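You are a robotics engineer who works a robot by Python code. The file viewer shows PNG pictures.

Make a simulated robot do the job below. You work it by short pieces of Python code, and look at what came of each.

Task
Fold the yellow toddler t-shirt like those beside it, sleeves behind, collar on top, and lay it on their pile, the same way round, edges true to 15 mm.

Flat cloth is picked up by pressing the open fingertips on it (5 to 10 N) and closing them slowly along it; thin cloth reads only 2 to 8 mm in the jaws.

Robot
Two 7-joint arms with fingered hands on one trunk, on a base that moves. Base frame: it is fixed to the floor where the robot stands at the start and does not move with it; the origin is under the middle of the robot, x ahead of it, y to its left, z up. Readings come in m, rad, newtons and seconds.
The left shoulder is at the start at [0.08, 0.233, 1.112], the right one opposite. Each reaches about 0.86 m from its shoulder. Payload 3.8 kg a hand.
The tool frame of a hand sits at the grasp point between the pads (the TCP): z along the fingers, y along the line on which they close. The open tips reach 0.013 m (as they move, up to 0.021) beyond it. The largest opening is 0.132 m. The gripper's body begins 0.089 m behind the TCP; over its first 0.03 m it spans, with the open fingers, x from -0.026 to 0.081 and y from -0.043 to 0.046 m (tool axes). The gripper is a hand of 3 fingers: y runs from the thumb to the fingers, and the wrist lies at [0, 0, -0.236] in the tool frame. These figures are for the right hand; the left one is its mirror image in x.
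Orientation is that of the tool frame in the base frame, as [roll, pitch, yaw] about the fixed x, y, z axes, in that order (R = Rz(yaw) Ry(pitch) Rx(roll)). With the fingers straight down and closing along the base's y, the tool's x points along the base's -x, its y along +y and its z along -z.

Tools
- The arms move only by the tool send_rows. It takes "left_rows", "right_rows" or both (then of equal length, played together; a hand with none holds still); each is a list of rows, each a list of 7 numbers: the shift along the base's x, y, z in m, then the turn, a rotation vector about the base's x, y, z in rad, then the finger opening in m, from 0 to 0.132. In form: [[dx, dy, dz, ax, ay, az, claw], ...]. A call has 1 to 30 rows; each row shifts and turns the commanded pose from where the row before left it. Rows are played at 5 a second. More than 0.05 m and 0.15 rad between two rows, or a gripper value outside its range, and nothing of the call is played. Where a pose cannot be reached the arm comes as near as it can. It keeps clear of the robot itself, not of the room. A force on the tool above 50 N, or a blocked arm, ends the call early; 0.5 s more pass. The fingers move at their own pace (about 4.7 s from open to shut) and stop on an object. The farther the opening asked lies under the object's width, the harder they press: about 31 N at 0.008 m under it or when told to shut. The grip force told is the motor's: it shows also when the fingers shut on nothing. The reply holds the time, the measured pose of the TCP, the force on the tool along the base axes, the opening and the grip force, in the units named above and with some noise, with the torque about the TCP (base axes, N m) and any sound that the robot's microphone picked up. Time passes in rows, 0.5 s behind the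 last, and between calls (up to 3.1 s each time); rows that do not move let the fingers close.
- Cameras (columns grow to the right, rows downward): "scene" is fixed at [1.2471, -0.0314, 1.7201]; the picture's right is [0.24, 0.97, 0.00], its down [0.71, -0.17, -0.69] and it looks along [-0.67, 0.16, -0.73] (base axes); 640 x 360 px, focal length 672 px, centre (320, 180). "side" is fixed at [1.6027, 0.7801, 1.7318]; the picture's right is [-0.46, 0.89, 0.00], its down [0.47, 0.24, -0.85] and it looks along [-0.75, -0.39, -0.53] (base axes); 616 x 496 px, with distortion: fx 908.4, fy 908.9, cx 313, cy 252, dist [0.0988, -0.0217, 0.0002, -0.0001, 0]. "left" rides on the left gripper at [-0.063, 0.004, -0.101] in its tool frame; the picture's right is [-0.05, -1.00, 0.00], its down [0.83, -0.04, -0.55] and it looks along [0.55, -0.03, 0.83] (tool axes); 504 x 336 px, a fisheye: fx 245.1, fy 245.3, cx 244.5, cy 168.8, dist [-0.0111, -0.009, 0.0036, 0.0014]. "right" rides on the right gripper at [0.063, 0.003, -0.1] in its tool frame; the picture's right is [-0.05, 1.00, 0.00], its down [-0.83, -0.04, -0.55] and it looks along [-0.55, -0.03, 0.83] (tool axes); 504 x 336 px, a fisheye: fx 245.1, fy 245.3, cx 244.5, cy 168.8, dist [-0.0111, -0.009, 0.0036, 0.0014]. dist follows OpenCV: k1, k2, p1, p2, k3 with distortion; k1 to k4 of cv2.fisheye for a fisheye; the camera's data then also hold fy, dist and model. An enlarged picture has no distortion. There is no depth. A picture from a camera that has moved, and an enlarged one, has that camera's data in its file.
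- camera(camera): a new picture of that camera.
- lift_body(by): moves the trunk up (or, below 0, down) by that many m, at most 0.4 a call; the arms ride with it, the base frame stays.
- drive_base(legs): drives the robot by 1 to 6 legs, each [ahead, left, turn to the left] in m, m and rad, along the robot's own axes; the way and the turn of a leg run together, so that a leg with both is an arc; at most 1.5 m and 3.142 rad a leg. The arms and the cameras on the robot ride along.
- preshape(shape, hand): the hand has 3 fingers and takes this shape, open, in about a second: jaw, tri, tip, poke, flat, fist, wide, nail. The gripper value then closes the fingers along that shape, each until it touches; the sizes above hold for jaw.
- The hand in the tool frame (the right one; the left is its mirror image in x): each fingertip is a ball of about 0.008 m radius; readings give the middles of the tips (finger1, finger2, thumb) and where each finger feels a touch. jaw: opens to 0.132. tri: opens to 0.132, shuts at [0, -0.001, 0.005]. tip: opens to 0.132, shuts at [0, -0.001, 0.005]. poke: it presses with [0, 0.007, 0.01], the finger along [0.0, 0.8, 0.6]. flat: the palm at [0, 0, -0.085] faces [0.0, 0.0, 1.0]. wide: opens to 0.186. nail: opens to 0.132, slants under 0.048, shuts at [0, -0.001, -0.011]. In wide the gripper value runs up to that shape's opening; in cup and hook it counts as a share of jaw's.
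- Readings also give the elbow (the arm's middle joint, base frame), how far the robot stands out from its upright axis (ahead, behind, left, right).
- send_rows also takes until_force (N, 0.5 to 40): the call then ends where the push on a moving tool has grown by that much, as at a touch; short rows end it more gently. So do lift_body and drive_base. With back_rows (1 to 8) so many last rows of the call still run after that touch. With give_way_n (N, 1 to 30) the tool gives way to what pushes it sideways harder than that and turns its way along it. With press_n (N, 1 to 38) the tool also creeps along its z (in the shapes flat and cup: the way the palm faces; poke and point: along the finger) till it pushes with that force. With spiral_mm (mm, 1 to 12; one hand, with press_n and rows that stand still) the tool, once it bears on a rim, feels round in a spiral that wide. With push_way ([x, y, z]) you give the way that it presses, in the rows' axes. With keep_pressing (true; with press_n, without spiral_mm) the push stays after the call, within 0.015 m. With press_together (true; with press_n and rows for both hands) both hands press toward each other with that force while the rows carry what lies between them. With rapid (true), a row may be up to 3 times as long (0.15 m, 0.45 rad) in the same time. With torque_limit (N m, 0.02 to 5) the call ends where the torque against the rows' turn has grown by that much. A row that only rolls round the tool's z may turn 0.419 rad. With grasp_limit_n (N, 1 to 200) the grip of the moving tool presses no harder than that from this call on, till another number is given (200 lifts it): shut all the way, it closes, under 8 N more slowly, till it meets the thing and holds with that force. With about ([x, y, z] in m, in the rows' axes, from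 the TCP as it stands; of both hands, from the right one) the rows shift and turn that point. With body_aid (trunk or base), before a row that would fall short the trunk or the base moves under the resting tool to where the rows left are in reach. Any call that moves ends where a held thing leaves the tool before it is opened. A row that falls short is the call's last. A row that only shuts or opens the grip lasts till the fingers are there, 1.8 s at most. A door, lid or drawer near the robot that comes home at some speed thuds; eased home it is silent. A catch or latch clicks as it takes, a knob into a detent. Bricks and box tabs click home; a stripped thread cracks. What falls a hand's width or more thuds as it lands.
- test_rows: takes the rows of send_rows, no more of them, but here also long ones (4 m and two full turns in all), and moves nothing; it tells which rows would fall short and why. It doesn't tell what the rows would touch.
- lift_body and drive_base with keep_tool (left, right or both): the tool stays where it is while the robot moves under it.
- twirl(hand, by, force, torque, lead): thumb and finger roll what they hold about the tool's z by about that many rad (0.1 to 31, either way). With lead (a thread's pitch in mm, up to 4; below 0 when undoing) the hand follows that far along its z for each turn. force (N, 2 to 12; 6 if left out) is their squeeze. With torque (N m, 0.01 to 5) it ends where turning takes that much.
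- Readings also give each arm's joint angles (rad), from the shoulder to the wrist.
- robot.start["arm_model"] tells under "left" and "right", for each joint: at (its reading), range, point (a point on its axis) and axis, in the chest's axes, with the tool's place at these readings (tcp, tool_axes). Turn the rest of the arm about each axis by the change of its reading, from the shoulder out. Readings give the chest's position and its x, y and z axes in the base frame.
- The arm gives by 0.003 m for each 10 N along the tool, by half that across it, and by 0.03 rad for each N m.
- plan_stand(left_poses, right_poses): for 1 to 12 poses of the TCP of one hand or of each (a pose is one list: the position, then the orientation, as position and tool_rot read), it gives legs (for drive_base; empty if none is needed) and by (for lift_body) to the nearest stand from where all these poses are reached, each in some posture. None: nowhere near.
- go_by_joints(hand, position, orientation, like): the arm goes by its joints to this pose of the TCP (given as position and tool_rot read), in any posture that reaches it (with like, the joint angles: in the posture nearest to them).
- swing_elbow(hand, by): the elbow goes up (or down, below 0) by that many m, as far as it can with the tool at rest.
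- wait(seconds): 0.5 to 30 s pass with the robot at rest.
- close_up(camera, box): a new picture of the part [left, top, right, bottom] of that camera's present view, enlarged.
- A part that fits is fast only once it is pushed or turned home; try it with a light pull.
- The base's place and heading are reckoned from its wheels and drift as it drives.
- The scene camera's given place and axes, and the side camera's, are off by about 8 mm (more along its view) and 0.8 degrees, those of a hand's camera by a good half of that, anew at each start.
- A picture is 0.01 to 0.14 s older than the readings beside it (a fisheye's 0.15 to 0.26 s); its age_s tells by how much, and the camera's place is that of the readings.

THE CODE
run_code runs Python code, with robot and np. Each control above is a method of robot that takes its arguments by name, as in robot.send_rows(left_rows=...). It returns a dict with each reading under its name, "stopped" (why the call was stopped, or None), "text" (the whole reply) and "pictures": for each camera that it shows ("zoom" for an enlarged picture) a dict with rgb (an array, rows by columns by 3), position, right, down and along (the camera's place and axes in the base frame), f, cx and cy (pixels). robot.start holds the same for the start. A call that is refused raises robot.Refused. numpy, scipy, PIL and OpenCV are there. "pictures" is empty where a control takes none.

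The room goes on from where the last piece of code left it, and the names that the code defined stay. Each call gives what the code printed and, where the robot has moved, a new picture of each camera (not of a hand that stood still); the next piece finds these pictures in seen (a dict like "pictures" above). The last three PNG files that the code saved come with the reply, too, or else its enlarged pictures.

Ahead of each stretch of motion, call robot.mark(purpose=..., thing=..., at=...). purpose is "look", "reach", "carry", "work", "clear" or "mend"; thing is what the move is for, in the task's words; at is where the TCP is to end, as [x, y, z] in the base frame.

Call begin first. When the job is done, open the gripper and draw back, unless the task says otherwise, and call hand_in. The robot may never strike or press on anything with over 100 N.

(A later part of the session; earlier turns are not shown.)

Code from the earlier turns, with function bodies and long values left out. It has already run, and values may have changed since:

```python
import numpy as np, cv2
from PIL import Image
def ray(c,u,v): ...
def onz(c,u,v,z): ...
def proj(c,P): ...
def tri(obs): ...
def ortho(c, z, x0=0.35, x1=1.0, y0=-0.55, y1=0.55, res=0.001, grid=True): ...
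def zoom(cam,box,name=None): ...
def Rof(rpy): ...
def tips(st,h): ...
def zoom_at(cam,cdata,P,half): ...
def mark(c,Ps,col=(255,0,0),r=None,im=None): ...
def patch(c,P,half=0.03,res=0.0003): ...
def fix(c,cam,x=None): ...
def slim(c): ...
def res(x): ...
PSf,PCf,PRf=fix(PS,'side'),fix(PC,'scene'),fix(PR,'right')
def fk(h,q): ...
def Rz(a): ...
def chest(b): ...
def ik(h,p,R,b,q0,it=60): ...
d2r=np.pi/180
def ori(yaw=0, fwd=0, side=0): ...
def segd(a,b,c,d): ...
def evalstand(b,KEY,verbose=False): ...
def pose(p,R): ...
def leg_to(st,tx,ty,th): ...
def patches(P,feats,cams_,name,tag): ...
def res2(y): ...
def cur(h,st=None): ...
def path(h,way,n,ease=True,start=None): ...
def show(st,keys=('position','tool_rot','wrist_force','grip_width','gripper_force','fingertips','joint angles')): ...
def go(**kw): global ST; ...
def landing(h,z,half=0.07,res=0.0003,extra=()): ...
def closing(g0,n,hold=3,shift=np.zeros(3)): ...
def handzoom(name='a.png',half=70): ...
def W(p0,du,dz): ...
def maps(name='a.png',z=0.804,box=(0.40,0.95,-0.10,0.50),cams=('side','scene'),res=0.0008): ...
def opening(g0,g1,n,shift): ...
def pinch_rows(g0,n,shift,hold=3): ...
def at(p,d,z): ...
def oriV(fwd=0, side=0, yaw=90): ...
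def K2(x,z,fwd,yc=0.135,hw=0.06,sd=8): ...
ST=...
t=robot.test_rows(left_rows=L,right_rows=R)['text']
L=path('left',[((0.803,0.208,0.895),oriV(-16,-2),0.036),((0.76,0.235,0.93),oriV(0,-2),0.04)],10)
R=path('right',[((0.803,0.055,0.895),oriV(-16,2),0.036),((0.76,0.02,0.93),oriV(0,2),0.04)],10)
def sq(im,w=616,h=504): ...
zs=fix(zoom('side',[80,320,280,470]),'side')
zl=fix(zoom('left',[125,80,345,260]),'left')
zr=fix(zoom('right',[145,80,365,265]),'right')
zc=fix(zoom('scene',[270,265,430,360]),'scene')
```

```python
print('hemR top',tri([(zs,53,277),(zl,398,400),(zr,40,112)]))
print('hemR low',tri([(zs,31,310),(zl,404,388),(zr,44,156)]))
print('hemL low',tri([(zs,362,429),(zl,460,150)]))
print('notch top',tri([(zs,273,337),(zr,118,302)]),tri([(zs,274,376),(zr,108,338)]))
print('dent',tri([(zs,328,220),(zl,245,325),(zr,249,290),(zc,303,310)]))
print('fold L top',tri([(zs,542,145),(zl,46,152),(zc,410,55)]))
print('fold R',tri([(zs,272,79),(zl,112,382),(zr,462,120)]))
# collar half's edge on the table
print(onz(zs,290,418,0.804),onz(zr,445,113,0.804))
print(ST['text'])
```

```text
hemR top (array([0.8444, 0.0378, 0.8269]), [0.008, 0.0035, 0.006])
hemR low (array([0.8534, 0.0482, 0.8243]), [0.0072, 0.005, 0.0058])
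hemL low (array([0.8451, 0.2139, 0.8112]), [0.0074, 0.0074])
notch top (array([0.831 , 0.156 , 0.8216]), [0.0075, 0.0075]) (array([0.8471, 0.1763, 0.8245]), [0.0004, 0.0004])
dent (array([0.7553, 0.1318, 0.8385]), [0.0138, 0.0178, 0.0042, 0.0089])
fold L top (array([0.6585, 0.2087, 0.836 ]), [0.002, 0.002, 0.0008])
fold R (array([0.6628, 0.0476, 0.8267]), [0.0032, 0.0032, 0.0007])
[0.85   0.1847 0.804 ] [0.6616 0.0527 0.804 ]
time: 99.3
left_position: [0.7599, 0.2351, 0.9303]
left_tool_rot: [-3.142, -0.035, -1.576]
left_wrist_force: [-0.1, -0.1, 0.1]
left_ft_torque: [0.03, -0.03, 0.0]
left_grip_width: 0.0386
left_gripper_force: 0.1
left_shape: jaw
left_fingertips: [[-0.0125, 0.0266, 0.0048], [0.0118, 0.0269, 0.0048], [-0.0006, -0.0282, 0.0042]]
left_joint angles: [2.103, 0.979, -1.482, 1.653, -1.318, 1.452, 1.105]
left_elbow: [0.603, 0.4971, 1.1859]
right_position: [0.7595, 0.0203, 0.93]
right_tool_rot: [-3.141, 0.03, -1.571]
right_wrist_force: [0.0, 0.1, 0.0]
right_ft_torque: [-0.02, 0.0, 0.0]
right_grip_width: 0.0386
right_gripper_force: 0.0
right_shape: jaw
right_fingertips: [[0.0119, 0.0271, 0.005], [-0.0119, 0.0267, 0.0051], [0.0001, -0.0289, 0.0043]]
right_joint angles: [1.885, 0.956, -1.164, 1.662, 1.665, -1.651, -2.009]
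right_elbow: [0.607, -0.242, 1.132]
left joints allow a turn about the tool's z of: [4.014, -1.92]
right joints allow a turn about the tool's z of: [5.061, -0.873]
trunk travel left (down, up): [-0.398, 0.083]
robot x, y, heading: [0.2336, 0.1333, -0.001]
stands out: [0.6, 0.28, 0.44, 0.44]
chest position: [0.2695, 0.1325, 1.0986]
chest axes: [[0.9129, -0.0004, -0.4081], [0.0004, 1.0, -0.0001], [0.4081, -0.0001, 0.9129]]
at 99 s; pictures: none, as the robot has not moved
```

```python
L=path('left',[((0.70,0.215,0.91),oriV(14,-2),0.038,0.5),((0.645,0.188,0.872),oriV(27,-2),0.036,1)],12)
R=path('right',[((0.70,0.04,0.91),oriV(14,2),0.038,0.5),((0.648,0.066,0.868),oriV(27,2),0.036,1)],12)
t=robot.test_rows(left_rows=L,right_rows=R)['text'];print(t)
robot.mark(purpose='reach',thing='folded yellow t-shirt: both ends of its fold',at=[0.667,0.066,0.82])
if t.startswith('every'):
    go(left_rows=L,right_rows=R)
    zl=fix(zoom('left',[150,50,370,260]),'left');zr=fix(zoom('right',[130,50,350,260]),'right')
    zs=fix(zoom('side',[140,290,290,410]),'side');zc=fix(zoom('scene',[270,235,410,314]),'scene')
    T=np.vstack([tips(ST,'left'),tips(ST,'right')])
    Image.fromarray(np.vstack([np.hstack([sq(mark(zs,T,r=0.008),640),sq(mark(zc,T,r=0.008),640)]),np.hstack([sq(zl['rgb'],640),sq(zr['rgb'],640)])])).save('a.png')
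```

```text
every row is in reach
left fingertips at the last pose, as now bent (base frame): [[0.623, 0.2, 0.855], [0.623, 0.176, 0.856], [0.673, 0.189, 0.881]]
right fingertips at the last pose, as now bent (base frame): [[0.626, 0.055, 0.851], [0.626, 0.079, 0.852], [0.676, 0.065, 0.878]]
t 102.2 stopped None
left position=[0.6451, 0.1885, 0.872] tool_rot=[-2.67, -0.037, -1.567] wrist_force=[-0.1, -0.4, 0.4] grip_width=0.0371 gripper_force=0.1 fingertips=[[-0.0125, 0.0266, 0.0048], [0.0118, 0.0269, 0.0048], [0.0001, -0.0284, 0.0038]] joint angles=[2.098, 0.881, -1.609, 2.398, -2.033, 1.429, 2.07]
right position=[0.6482, 0.0659, 0.8683] tool_rot=[-2.669, 0.039, -1.568] wrist_force=[0.0, 0.2, -0.2] grip_width=0.0357 gripper_force=0.1 fingertips=[[0.0129, 0.0262, 0.0042], [-0.0115, 0.0268, 0.0051], [0.0001, -0.027, 0.0044]] joint angles=[1.806, 0.897, -1.332, 2.412, 1.035, -1.637, -1.225]
left joints allow a turn about the tool's z of [5.585, -1.222]
right joints allow a turn about the tool's z of [4.363, -2.618]
at 102 s; pictures: scene, right, left, side, a.png
```

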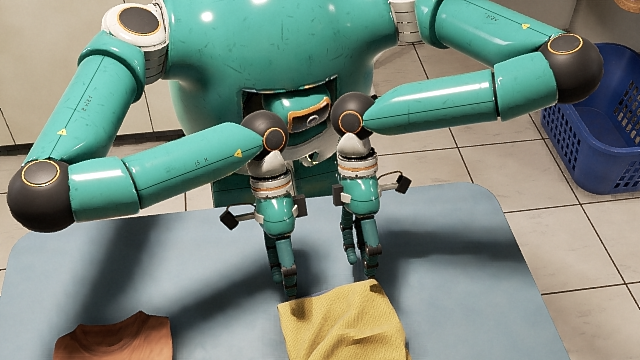

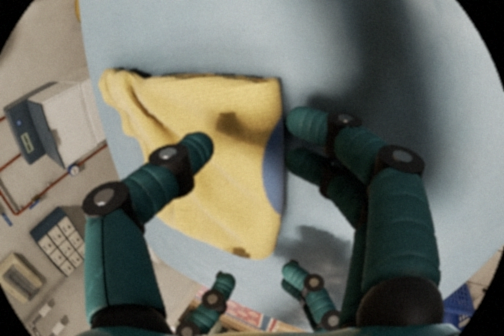

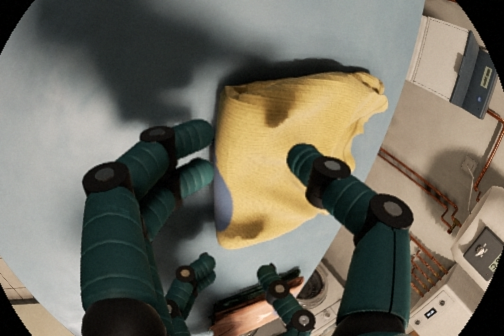

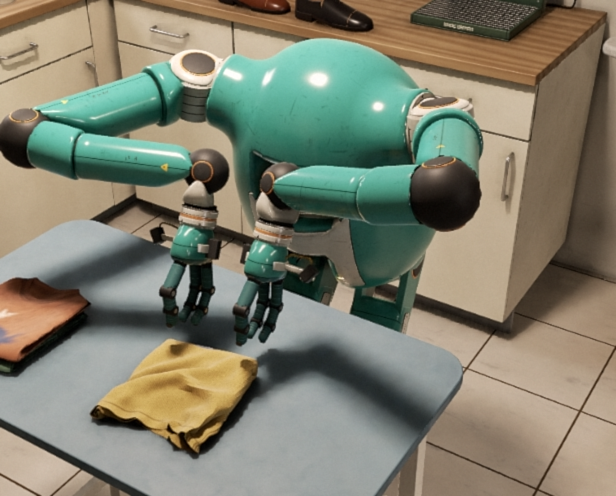

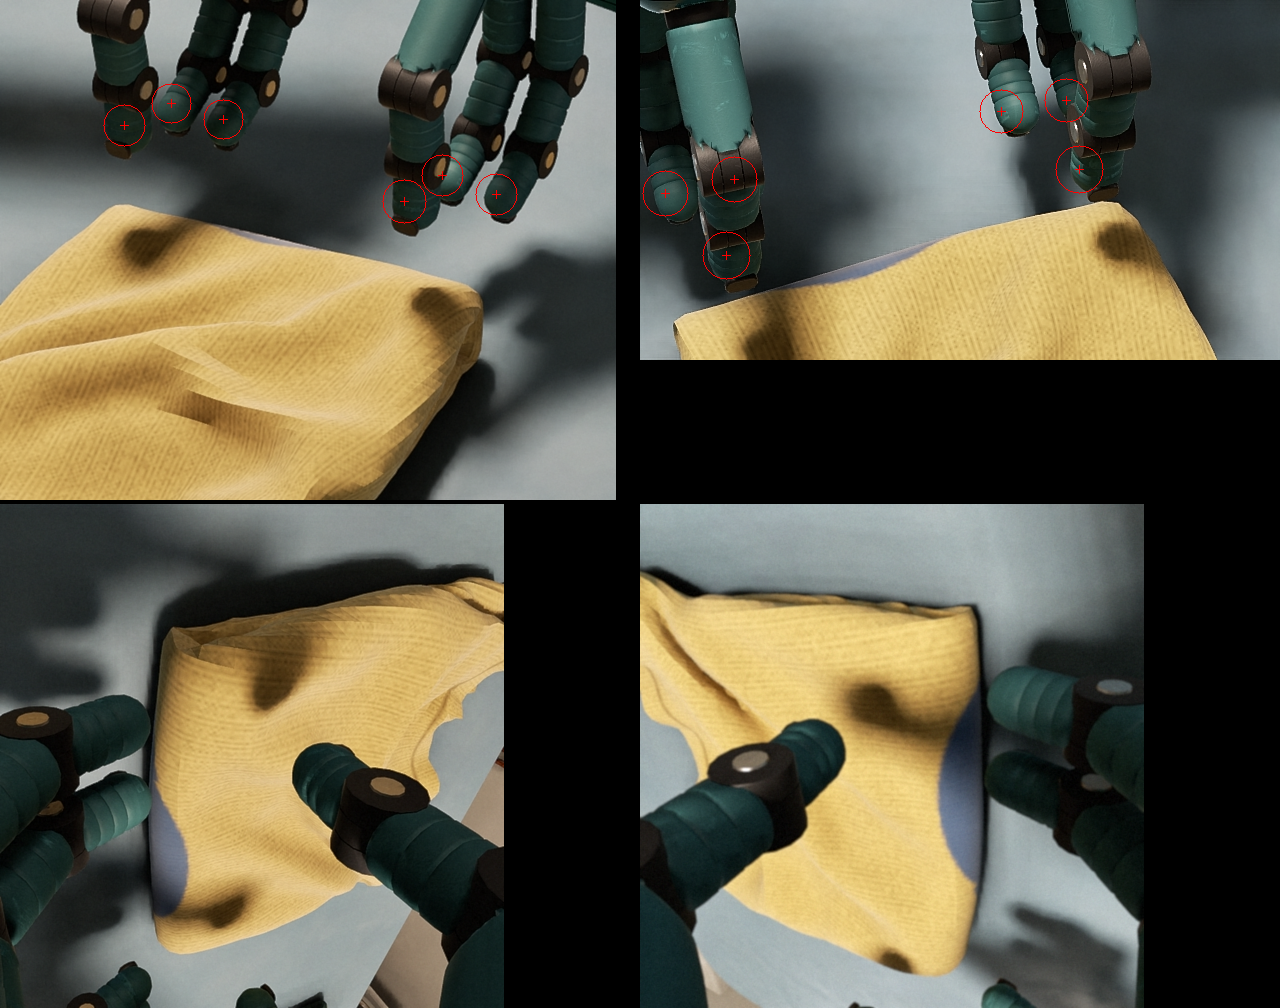

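```python
TLt,TRt=tips(ST,'left'),tips(ST,'right');print(TLt,TRt)
a=tri([(zs,415,213),(zc,459,174)]);b=tri([(zs,126,131),(zc,98,265)]);c=tri([(zs,453,186),(zc,377,111)])
print('Lthumb',a,a[0]-TLt[2]);print('Lfinger',c,c[0]-TLt[1]);print('Rthumb',b,b[0]-TRt[2])
oL=(a[0]-TLt[2]+c[0]-TLt[1])/2;oR=b[0]-TRt[2]
def sh(c,o):d=dict(c);d['position']=c['position']+o;return d
zl2,zr2=sh(zl,oL),sh(zr,oR)
print('L top',tri([(zs,476,292),(zl2,170,152),(zc,478,203)]),'L bot',tri([(zs,478,345),(zl2,174,123)]))
print('R top',tri([(zs,120,206),(zr2,338,120),(zc,42,313)]),'R bot',onz(zr2,335,102,0.806))
for u,v in[(167,130),(155,200),(150,300)]:print(onz(zl2,u,v,0.81))
for u,v in[(338,110),(343,200),(345,300)]:print(onz(zr2,u,v,0.81))
print('whale bottom',tri([(zr2,300,268),(zl2,188,372)]))
```

```text
[[0.6235 0.2003 0.8552]
 [0.6234 0.176  0.856 ]
 [0.6721 0.1889 0.8815]] [[0.6268 0.0536 0.8521]
 [0.6266 0.078  0.852 ]
 [0.6742 0.0655 0.8767]]
Lthumb (array([0.6747, 0.1951, 0.8802]), [0.0001, 0.0001]) [ 0.0026  0.0063 -0.0013]
Lfinger (array([0.6241, 0.1817, 0.8541]), [0.0008, 0.0008]) [ 0.0007  0.0057 -0.0019]
Rthumb (array([0.6786, 0.0687, 0.8774]), [0.0006, 0.0006]) [0.0043 0.0031 0.0008]
L top (array([0.6523, 0.2098, 0.8296]), [0.0034, 0.0023, 0.0024]) L bot (array([0.6597, 0.2123, 0.8112]), [0.0014, 0.0014])
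R top (array([0.6572, 0.0504, 0.8215]), [0.0034, 0.002, 0.0017]) R bot [0.6624 0.0508 0.806 ]
[0.6573 0.2112 0.81  ]
[0.6531 0.1861 0.81  ]
[0.6512 0.1406 0.81  ]
[0.6598 0.052  0.81  ]
[0.6576 0.0832 0.81  ]
[0.6559 0.128  0.81  ]
whale bottom (array([0.6664, 0.1053, 0.8244]), [0.0022, 0.0022])
at 102 s; pictures: none, as the robot has not moved
```

```python
L=path('left',[((0.663,0.186,0.845),oriV(18,-2),0.036,0.55),((0.6665,0.186,0.824),oriV(13,-2),0.036,1)],9)
R=path('right',[((0.667,0.063,0.841),oriV(17,2),0.037,0.55),((0.6706,0.063,0.820),oriV(11,2),0.037,1)],9)
t=robot.test_rows(left_rows=L,right_rows=R)['text'];print(t)
if t.startswith('every'):
    go(left_rows=L,right_rows=R)
    handzoom('b.png',85);zoom('side',[140,300,290,420],'a.png')
```

```text
every row is in reach
left fingertips at the last pose, as now bent (base frame): [[0.641, 0.197, 0.813], [0.641, 0.173, 0.814], [0.695, 0.186, 0.826]]
right fingertips at the last pose, as now bent (base frame): [[0.646, 0.051, 0.81], [0.646, 0.075, 0.811], [0.697, 0.063, 0.821]]
t 104.5 stopped None
left position=[0.6661, 0.1855, 0.824] tool_rot=[-2.92, -0.033, -1.572] wrist_force=[-0.2, -0.2, 0.4] grip_width=0.0371 gripper_force=0.1 fingertips=[[-0.0125, 0.0266, 0.0048], [0.0118, 0.0269, 0.0048], [0.0001, -0.0284, 0.0038]] joint angles=[2.007, 0.883, -1.625, 2.143, -1.833, 1.253, 1.763]
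right position=[0.67, 0.0628, 0.8219] tool_rot=[-2.954, 0.039, -1.576] wrist_force=[-0.8, -0.5, 4.0] grip_width=0.0365 gripper_force=0.0 fingertips=[[0.0121, 0.0251, 0.005], [-0.0115, 0.0268, 0.0051], [-0.0001, -0.0271, 0.004]] joint angles=[1.728, 0.913, -1.312, 2.133, 1.262, -1.47, -1.515]
right_touch [[0.0157, 0.024, 0.0138], [-0.0071, 0.0247, 0.0136], None]
left joints allow a turn about the tool's z of [4.887, -1.222]
right joints allow a turn about the tool's z of [4.712, -1.571]
at 105 s; pictures: scene, right, left, side, b.png, a.png
```

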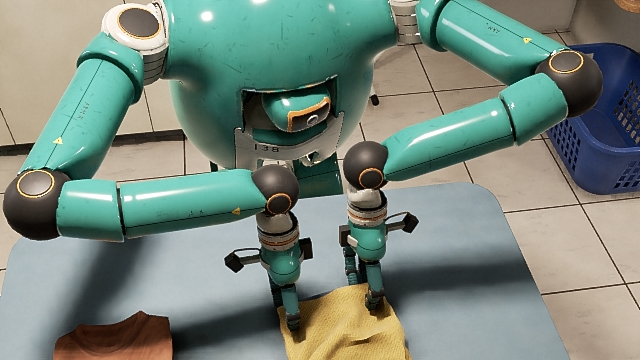

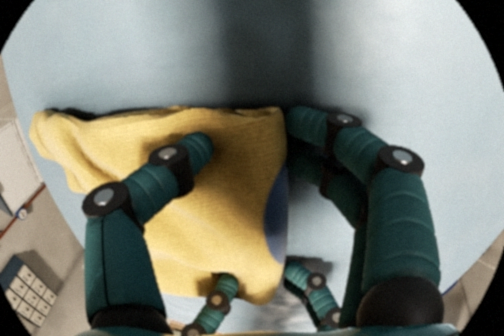

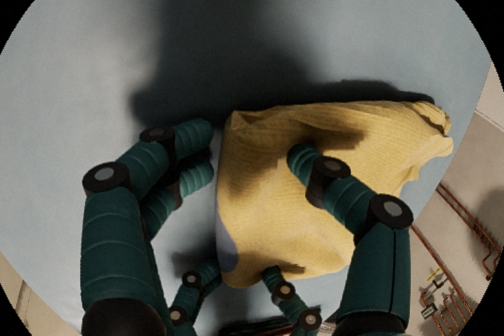

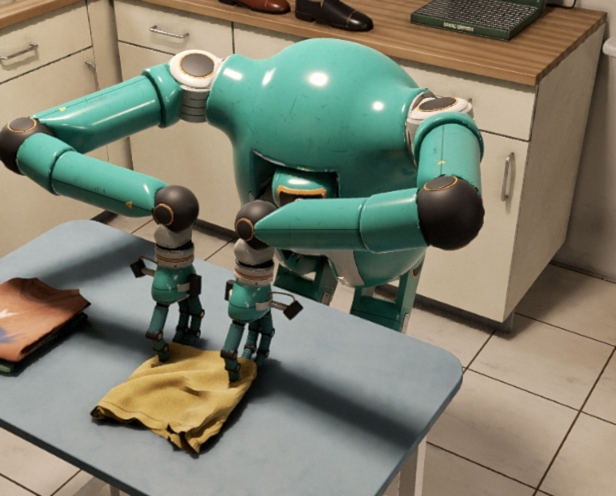

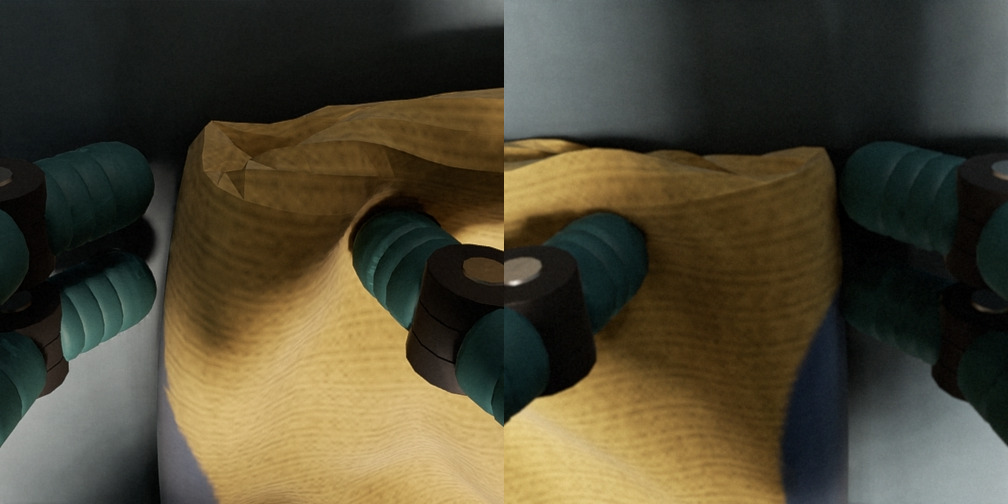

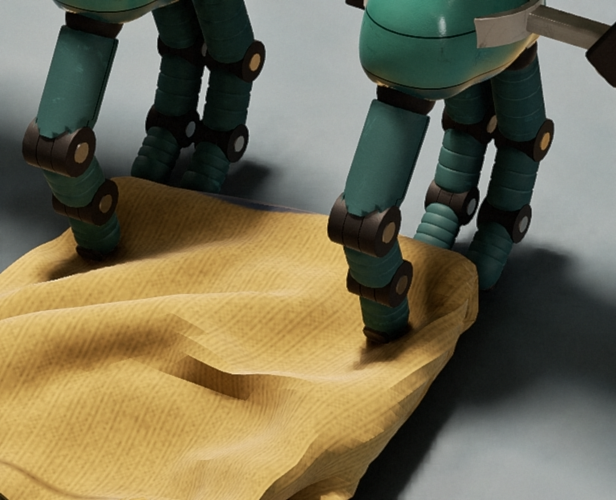

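```python
robot.mark(purpose='work',thing='folded yellow t-shirt: pinch its fold',at=[0.667,0.063,0.818])
go(left_rows=pinch_rows(0.036,8,[-0.001,0,-0.004],4),right_rows=pinch_rows(0.036,8,[-0.003,0,-0.002],4))
handzoom('b.png',85);zoom('side',[120,300,290,440],'a.png')
```

```text
t 107.8 stopped None
left position=[0.6659, 0.1854, 0.8211] tool_rot=[-2.918, -0.033, -1.573] wrist_force=[-0.2, -0.3, 3.7] grip_width=0.0116 gripper_force=30.4 fingertips=[[-0.0122, 0.0106, 0.0035], [0.0119, 0.0091, 0.0025], [-0.0002, -0.0103, 0.0024]] joint angles=[2.002, 0.878, -1.627, 2.143, -1.843, 1.253, 1.768]
right position=[0.6673, 0.0632, 0.8201] tool_rot=[-2.951, 0.038, -1.576] wrist_force=[0.7, 0.3, 3.4] grip_width=0.0136 gripper_force=31.2 fingertips=[[0.0119, 0.0106, 0.003], [-0.0127, 0.0109, 0.0042], [0.0001, -0.0098, 0.0005]] joint angles=[1.723, 0.911, -1.316, 2.143, 1.251, -1.47, -1.501]
left_mean force [-0.22, -0.35, 3.67]
right_mean force [0.82, 0.46, 3.69]
left joints allow a turn about the tool's z of [4.887, -1.222]
right joints allow a turn about the tool's z of [4.712, -1.571]
at 108 s; pictures: scene, right, left, side, b.png, a.png
```

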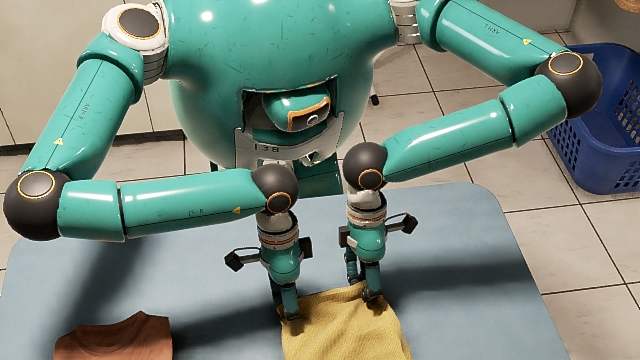

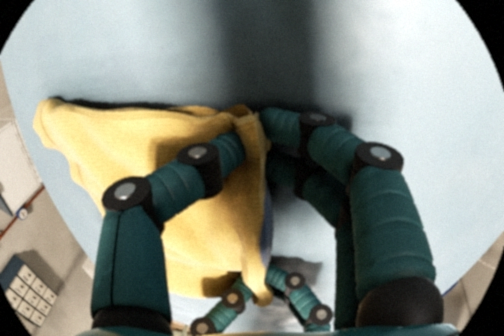

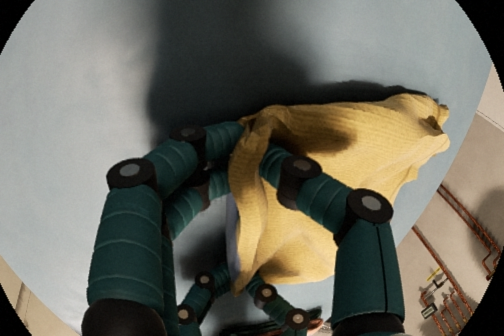

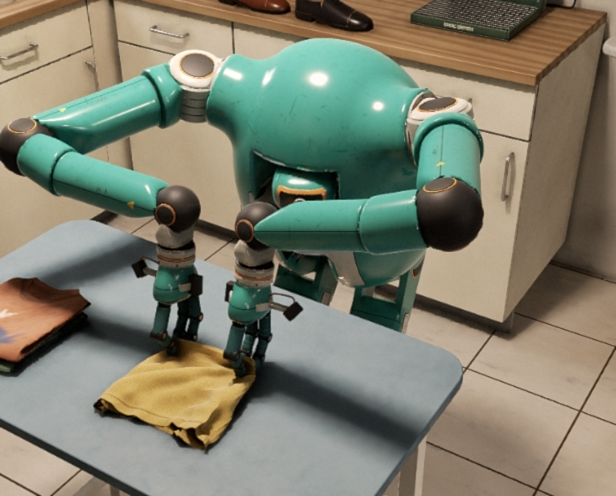

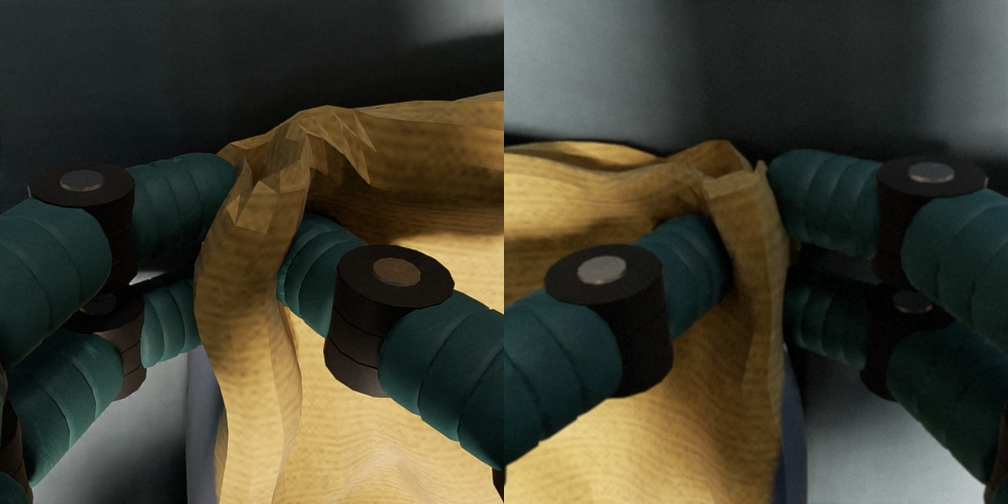

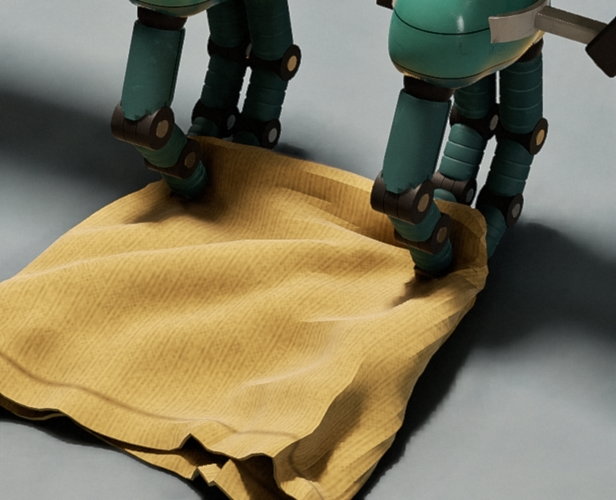

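```python
L=path('left',[((0.668,0.1865,0.88),oriV(12,-2),0,0.28),((0.672,0.187,0.97),oriV(7,-2),0,0.64),((0.672,0.187,1.06),oriV(2,-2),0,1)],20)
R=path('right',[((0.668,0.062,0.879),oriV(11,2),0,0.28),((0.671,0.0615,0.969),oriV(7,2),0,0.64),((0.671,0.0615,1.058),oriV(2,2),0,1)],20)
t=robot.test_rows(left_rows=L,right_rows=R)['text'];print(t)
robot.mark(purpose='carry',thing='folded yellow t-shirt',at=[0.81,-0.27,0.87])
if t.startswith('every'):
    go(left_rows=L,right_rows=R)
    zs=fix(zoom('side',[110,190,350,400],'a.png'),'side');zc=fix(zoom('scene',[230,170,450,330],'b.png'),'scene');handzoom('c.png',120)
```

```text
every row is in reach
left fingertips at the last pose, as now bent (base frame): [[0.662, 0.199, 1.055], [0.663, 0.175, 1.056], [0.682, 0.187, 1.057]]
right fingertips at the last pose, as now bent (base frame): [[0.66, 0.049, 1.053], [0.66, 0.073, 1.052], [0.681, 0.061, 1.056]]
t 112.6 stopped None
left position=[0.672, 0.1876, 1.0595] tool_rot=[-3.11, -0.037, -1.567] wrist_force=[-0.4, -0.8, -0.3] grip_width=0.0113 gripper_force=31.0 fingertips=[[-0.0113, 0.0108, 0.0045], [0.0119, 0.0091, 0.0025], [0.0001, -0.0095, 0.001]] joint angles=[2.346, 0.981, -1.342, 1.817, -1.122, 1.62, 1.382]
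right position=[0.6708, 0.0617, 1.0569] tool_rot=[-3.101, 0.033, -1.567] wrist_force=[-0.1, 0.6, -0.2] grip_width=0.013 gripper_force=31.9 fingertips=[[0.0119, 0.0106, 0.003], [-0.0127, 0.0109, 0.0042], [0.0001, -0.0098, 0.0005]] joint angles=[2.168, 0.977, -1.108, 1.854, 1.922, -1.765, -1.716]
left joints allow a turn about the tool's z of [4.363, -1.745]
right joints allow a turn about the tool's z of [5.061, -1.222]
at 114 s; pictures: scene, right, left, side, a.png, b.png, c.png
```

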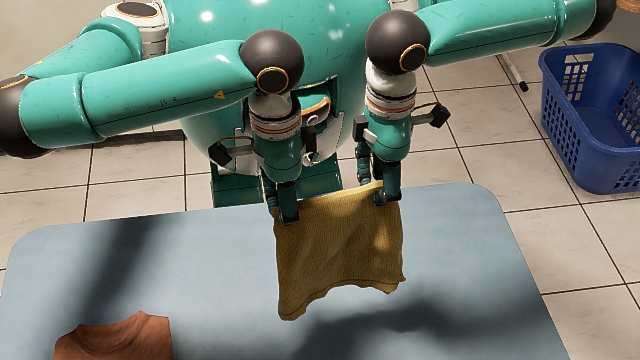

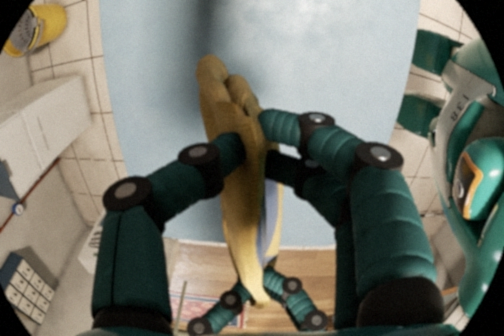

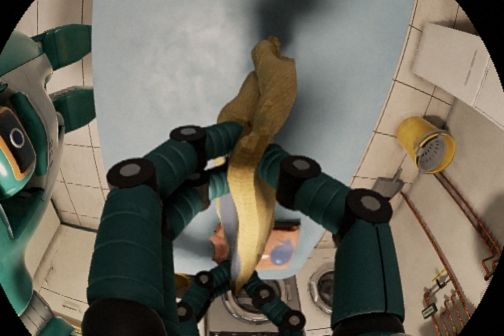

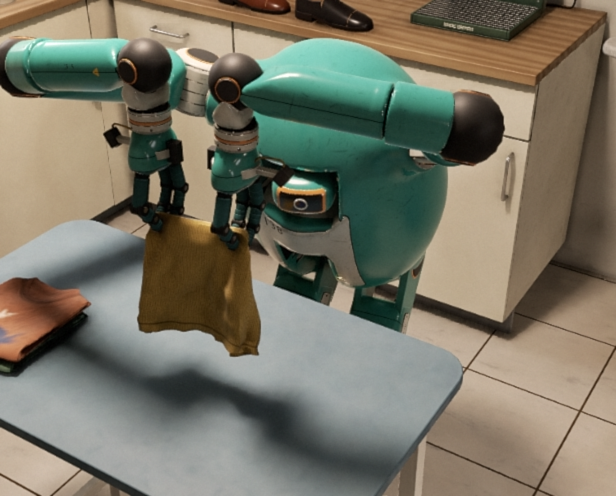

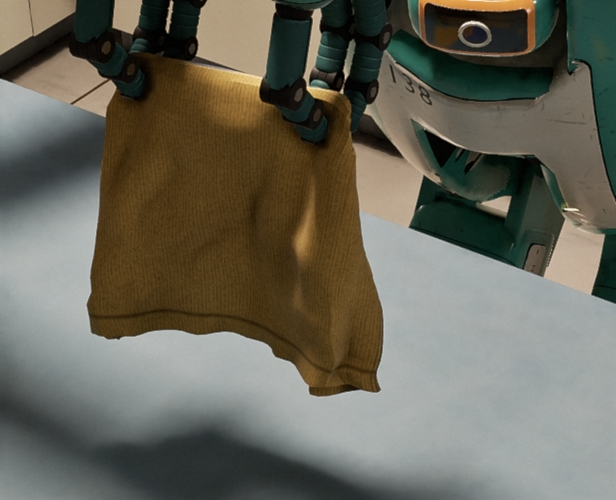

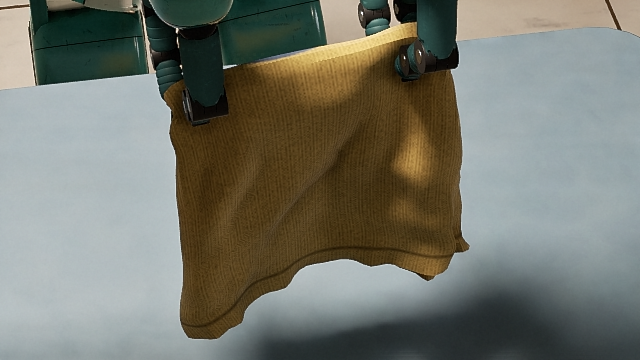

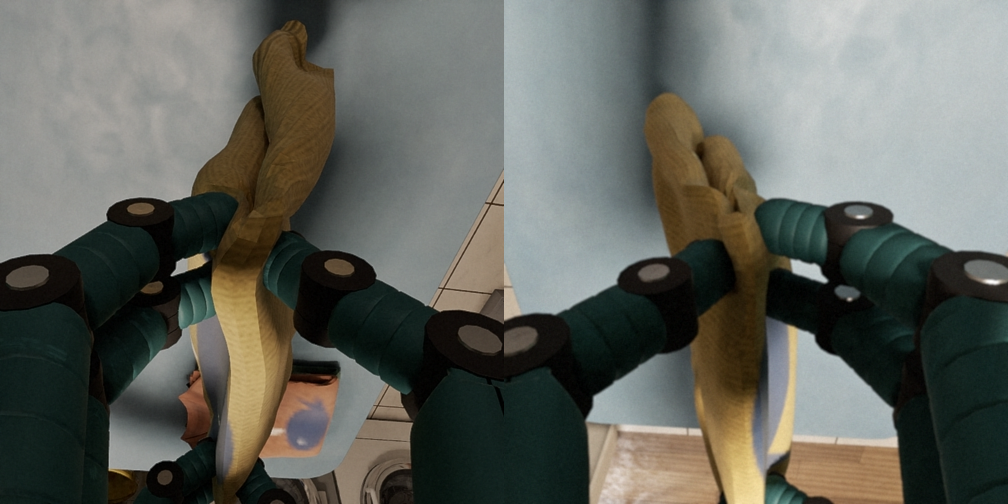

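```python
zl=fix(zoom('left',[190,20,330,160]),'left');zr=fix(zoom('right',[170,35,310,175]),'right')
Image.fromarray(np.hstack([zl['rgb'],zr['rgb']])).save('a.png')
print('R bottom',tri([(zs,92,332),(zc,186,335)]),tri([(zs,118,338),(zc,216,338)]))
print('L outer',tri([(zs,381,391),(zc,469,247)]),'L low',tri([(zs,312,394),(zc,430,278)]))
print('mid hem',tri([(zs,275,354),(zc,372,265)]))
print('top R',tri([(zs,108,112),(zc,170,133)]))
```

```text
R bottom (array([0.7235, 0.0426, 0.8833]), [0.0002, 0.0002]) (array([0.7268, 0.0624, 0.8841]), [0.0035, 0.0035])
L outer (array([0.7023, 0.2434, 0.8889]), [0.0028, 0.0028]) L low (array([0.7237, 0.2081, 0.8913]), [0.0007, 0.0007])
mid hem (array([0.7087, 0.1722, 0.8989]), [0.0013, 0.0013])
top R (array([0.6832, 0.0467, 1.0331]), [0.0039, 0.0039])
at 114 s; pictures: a.png
```

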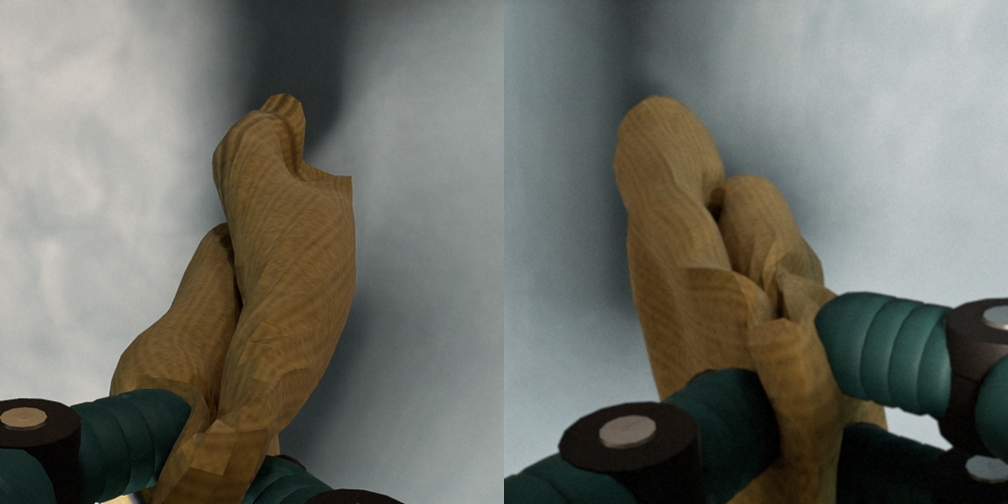

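```python
cs,cd=fix(seen['scene'],'scene'),fix(seen['side'],'side')
print('plate low',tri([(cs,308,166),(cd,341,282)]),'plate mid',tri([(cs,275,152),(cd,300,243)]))
print('table edge',[onz(cs,u,v,0.802).round(3) for u,v in[(60,223),(130,217),(200,210)]])
leg=leg_to(ST,0.228,-0.207,0.0);print(leg)
ST=robot.drive_base(legs=[leg]);show(ST);print(ST['robot x, y, heading'])
```

```text
plate low (array([0.2923, 0.1859, 0.7511]), [0.0018, 0.0018]) plate mid (array([0.3238, 0.1138, 0.8366]), [0.0019, 0.0019])
table edge [array([ 0.38 , -0.294,  0.802]), array([ 0.395, -0.171,  0.802]), array([ 0.409, -0.046,  0.802])]
[-0.005529899524997312, -0.34020282164999965, 0.001]
t 120.3 stopped stopped in leg 1: the robot was blocked (the scanner: something stands in the base's way); the commanded pose is now the measured one
left position=[0.6688, -0.0336, 1.059] tool_rot=[-3.11, -0.035, -1.569] wrist_force=[-0.2, -1.1, -0.3] grip_width=0.0113 gripper_force=31.0 fingertips=[[-0.0113, 0.0108, 0.0045], [0.0119, 0.0091, 0.0025], [0.0001, -0.0095, 0.001]] joint angles=[2.344, 0.981, -1.342, 1.817, -1.122, 1.62, 1.382]
right position=[0.6678, -0.16, 1.0564] tool_rot=[-3.11, 0.033, -1.567] wrist_force=[-0.1, 0.8, -0.2] grip_width=0.013 gripper_force=31.2 fingertips=[[0.0119, 0.0106, 0.003], [-0.0127, 0.0109, 0.0042], [0.0001, -0.0098, 0.0005]] joint angles=[2.164, 0.977, -1.107, 1.848, 1.927, -1.766, -1.721]
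stops so far 1
stopped in leg 1 the robot was blocked (the scanner: something stands in the base's way); the commanded pose is now the measured one
[0.2342, -0.0891, -0.005]
at 120 s; pictures: scene, right, left, side
```

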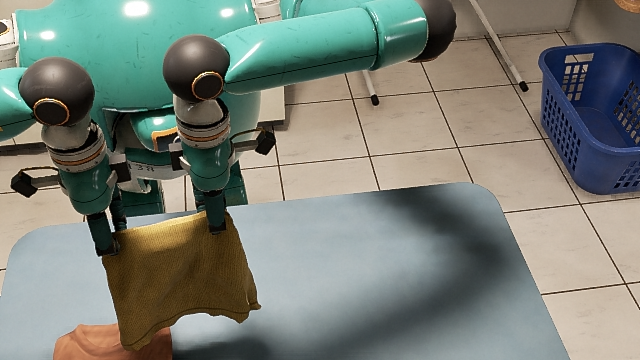

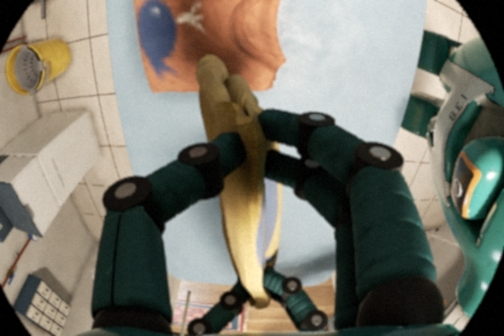

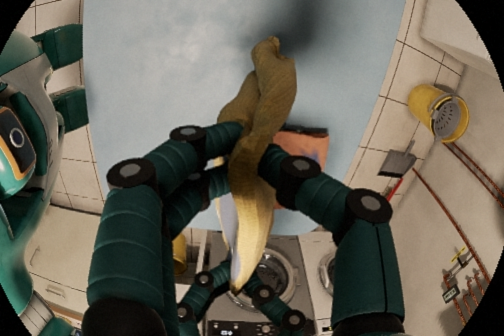

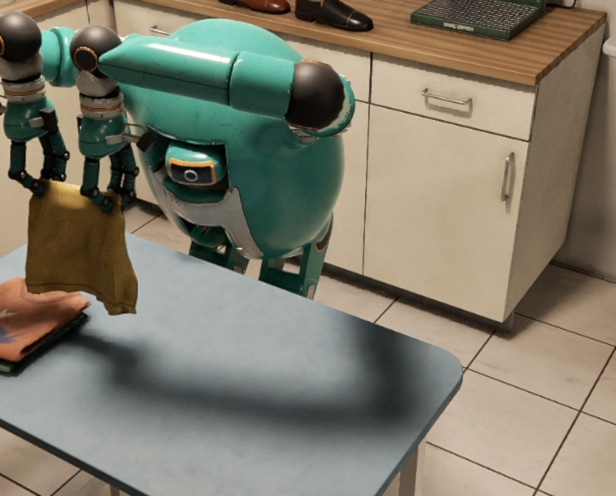

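```python
zs=fix(zoom('side',[0,160,160,330]),'side');zc=fix(zoom('scene',[70,190,290,330]),'scene')
T=np.vstack([tips(ST,'left'),tips(ST,'right')])
Image.fromarray(np.hstack([sq(mark(zs,T,r=0.008),640),sq(mark(zc,T,r=0.008),640)])).save('a.png')
zr=fix(zoom('right',[120,0,300,110]),'right')
Image.fromarray(np.hstack([ortho(c,0.835,0.58,0.88,-0.36,-0.06,0.0006) for c in(zr,PRf,PCf)])).save('b.png')
for fw in(-10,-15,-20):
    K=[((0.803,-0.15,0.862),oriV(fw,-4),(0.803,-0.275,0.862),oriV(fw,0))]
    print(fw,[evalstand((0.234,-0.089,hd*d2r),K)[[0,1,6,7]].round(3) for hd in(0,-8)])
```

```text
-10 [array([0.   , 0.   , 0.598, 0.531]), array([0.   , 0.   , 0.564, 0.565])]
-15 [array([0.   , 0.   , 0.616, 0.551]), array([0.   , 0.   , 0.582, 0.585])]
-20 [array([0.012, 0.   , 0.621, 0.571]), array([0.   , 0.   , 0.6  , 0.605])]
at 121 s; pictures: a.png, b.png
```

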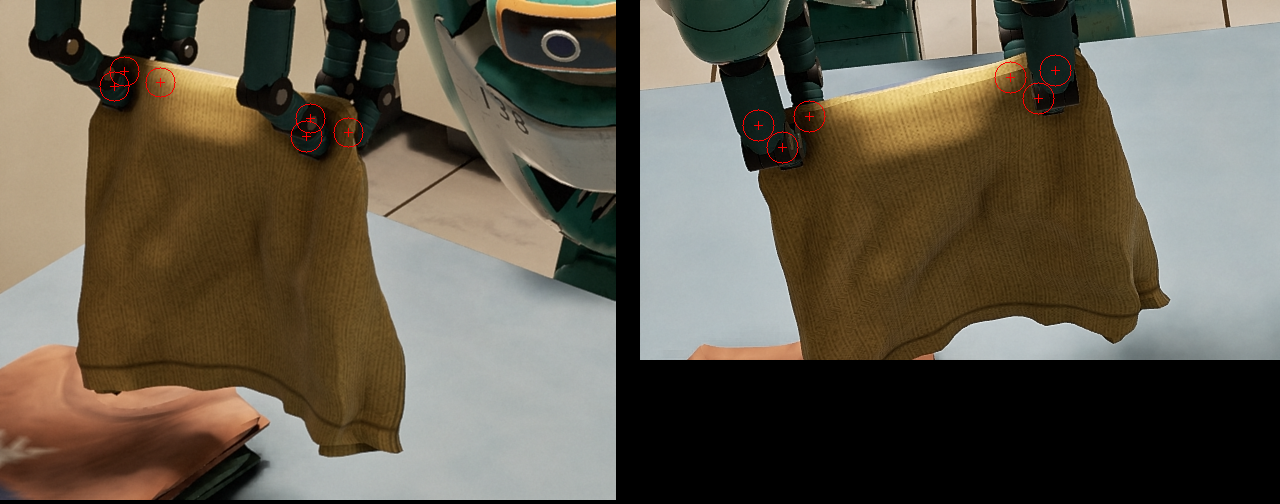

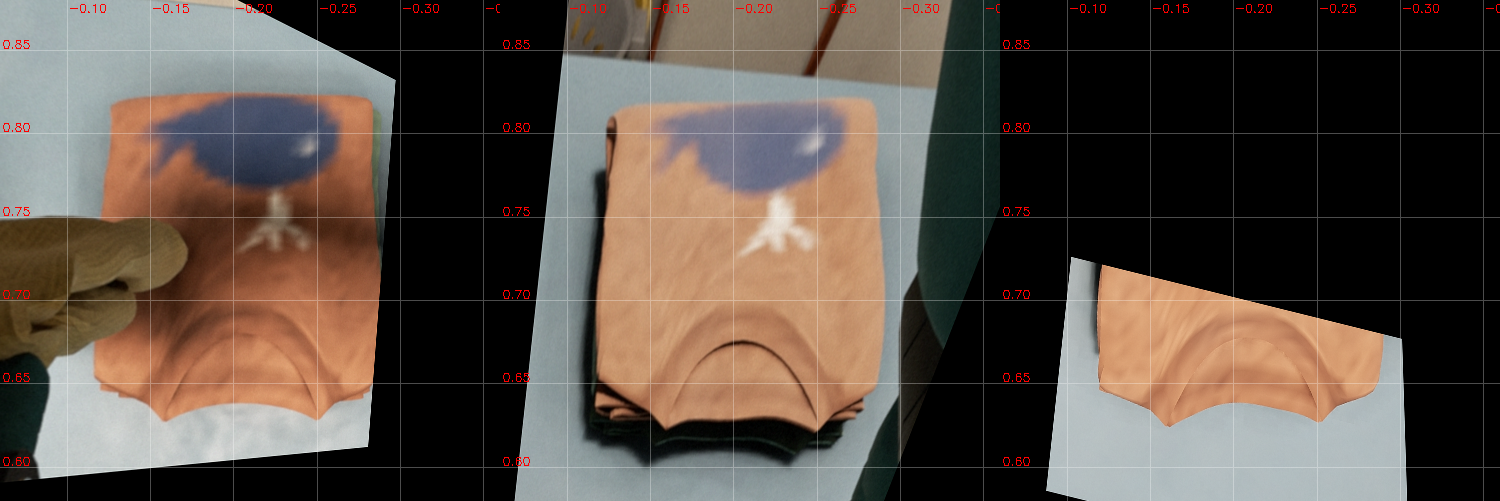

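```python
ST=robot.drive_base(legs=[[0,0,-0.135]]);show(ST);print(ST['robot x, y, heading'])
zr=fix(zoom('right',[110,0,320,170]),'right');cl=fix(seen['left'],'left')
Image.fromarray(np.hstack([ortho(c,0.835,0.58,0.88,-0.36,-0.06,0.0006) for c in(zr,cl)])).save('b.png')
```

```text
t 121.7 stopped None
left position=[0.6724, -0.091, 1.0591] tool_rot=[-3.111, -0.035, -1.698] wrist_force=[-0.3, -0.8, -0.2] grip_width=0.0113 gripper_force=30.7 fingertips=[[-0.0113, 0.0108, 0.0045], [0.0119, 0.0091, 0.0025], [0.0001, -0.0095, 0.001]] joint angles=[2.346, 0.981, -1.342, 1.817, -1.122, 1.62, 1.384]
right position=[0.6548, -0.2158, 1.0566] tool_rot=[-3.11, 0.033, -1.698] wrist_force=[0.3, 0.7, -0.2] grip_width=0.013 gripper_force=30.8 fingertips=[[0.0116, 0.0106, 0.0037], [-0.0127, 0.0109, 0.0042], [0.0001, -0.0098, 0.0005]] joint angles=[2.162, 0.979, -1.107, 1.848, 1.927, -1.766, -1.721]
stops so far 1
[0.2325, -0.0862, -0.132]
at 122 s; pictures: scene, right, left, side, b.png
```

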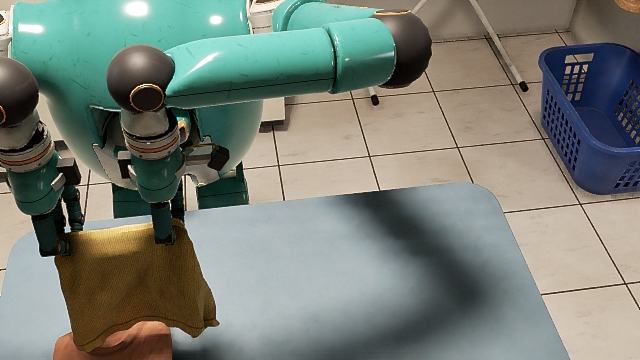

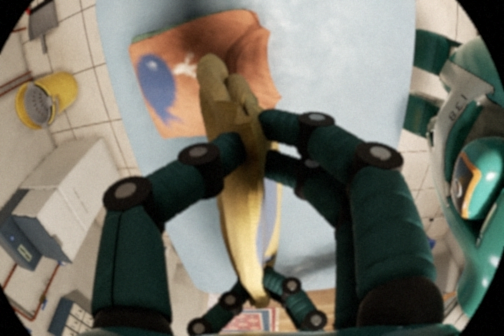

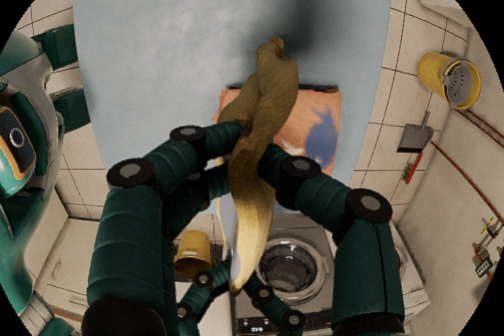

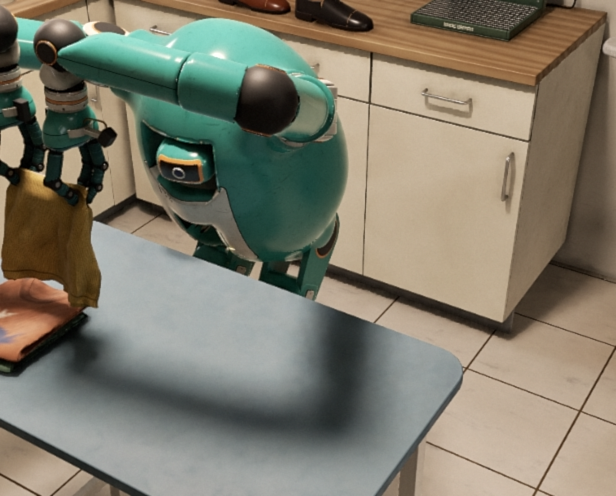

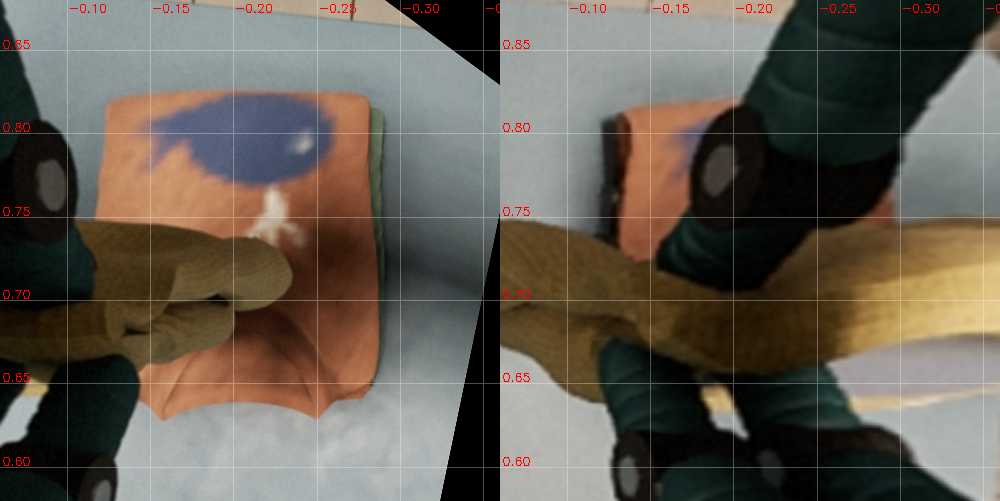

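```python
L=path('left',[((0.615,-0.128,1.048),oriV(-13,-2,86),0,0.55),((0.592,-0.142,1.008),oriV(-25,-2,89),0,1)],14)
R=path('right',[((0.610,-0.2535,1.046),oriV(-13,2,86),0,0.55),((0.591,-0.2675,1.006),oriV(-25,2,89),0,1)],14)
t=robot.test_rows(left_rows=L,right_rows=R)['text'];print(t)
if t.startswith('every'):
    go(left_rows=L,right_rows=R)
    zs=fix(zoom('side',[0,180,160,340],'a.png'),'side');zc=fix(zoom('scene',[20,200,260,350],'b.png'),'scene');handzoom('c.png',120)
```

```text
every row is in reach
left fingertips at the last pose, as now bent (base frame): [[0.58, -0.13, 1.009], [0.582, -0.154, 1.01], [0.599, -0.143, 1.002]]
right fingertips at the last pose, as now bent (base frame): [[0.58, -0.28, 1.007], [0.579, -0.256, 1.007], [0.599, -0.268, 1.001]]
t 126.4 stopped None
left position=[0.5912, -0.1429, 1.0073] tool_rot=[2.707, -0.047, -1.587] wrist_force=[-0.3, -0.4, -0.3] grip_width=0.0104 gripper_force=30.2 fingertips=[[-0.0113, 0.0108, 0.0045], [0.012, 0.0091, 0.0039], [-0.0001, -0.0079, 0.0013]] joint angles=[2.19, 0.796, -1.347, 1.709, -0.841, 1.569, 1.51]
right position=[0.5908, -0.268, 1.0052] tool_rot=[2.704, 0.032, -1.584] wrist_force=[0.6, 0.4, 0.2] grip_width=0.0119 gripper_force=31.1 fingertips=[[0.0115, 0.0125, 0.0038], [-0.0116, 0.0117, 0.005], [0.0, -0.0077, 0.001]] joint angles=[1.995, 1.059, -1.178, 1.819, 2.215, -1.855, -1.946]
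left joints allow a turn about the tool's z of [4.712, -2.269]
right joints allow a turn about the tool's z of [5.585, -1.047]
stops so far 1
at 127 s; pictures: scene, right, left, side, a.png, b.png, c.png
```

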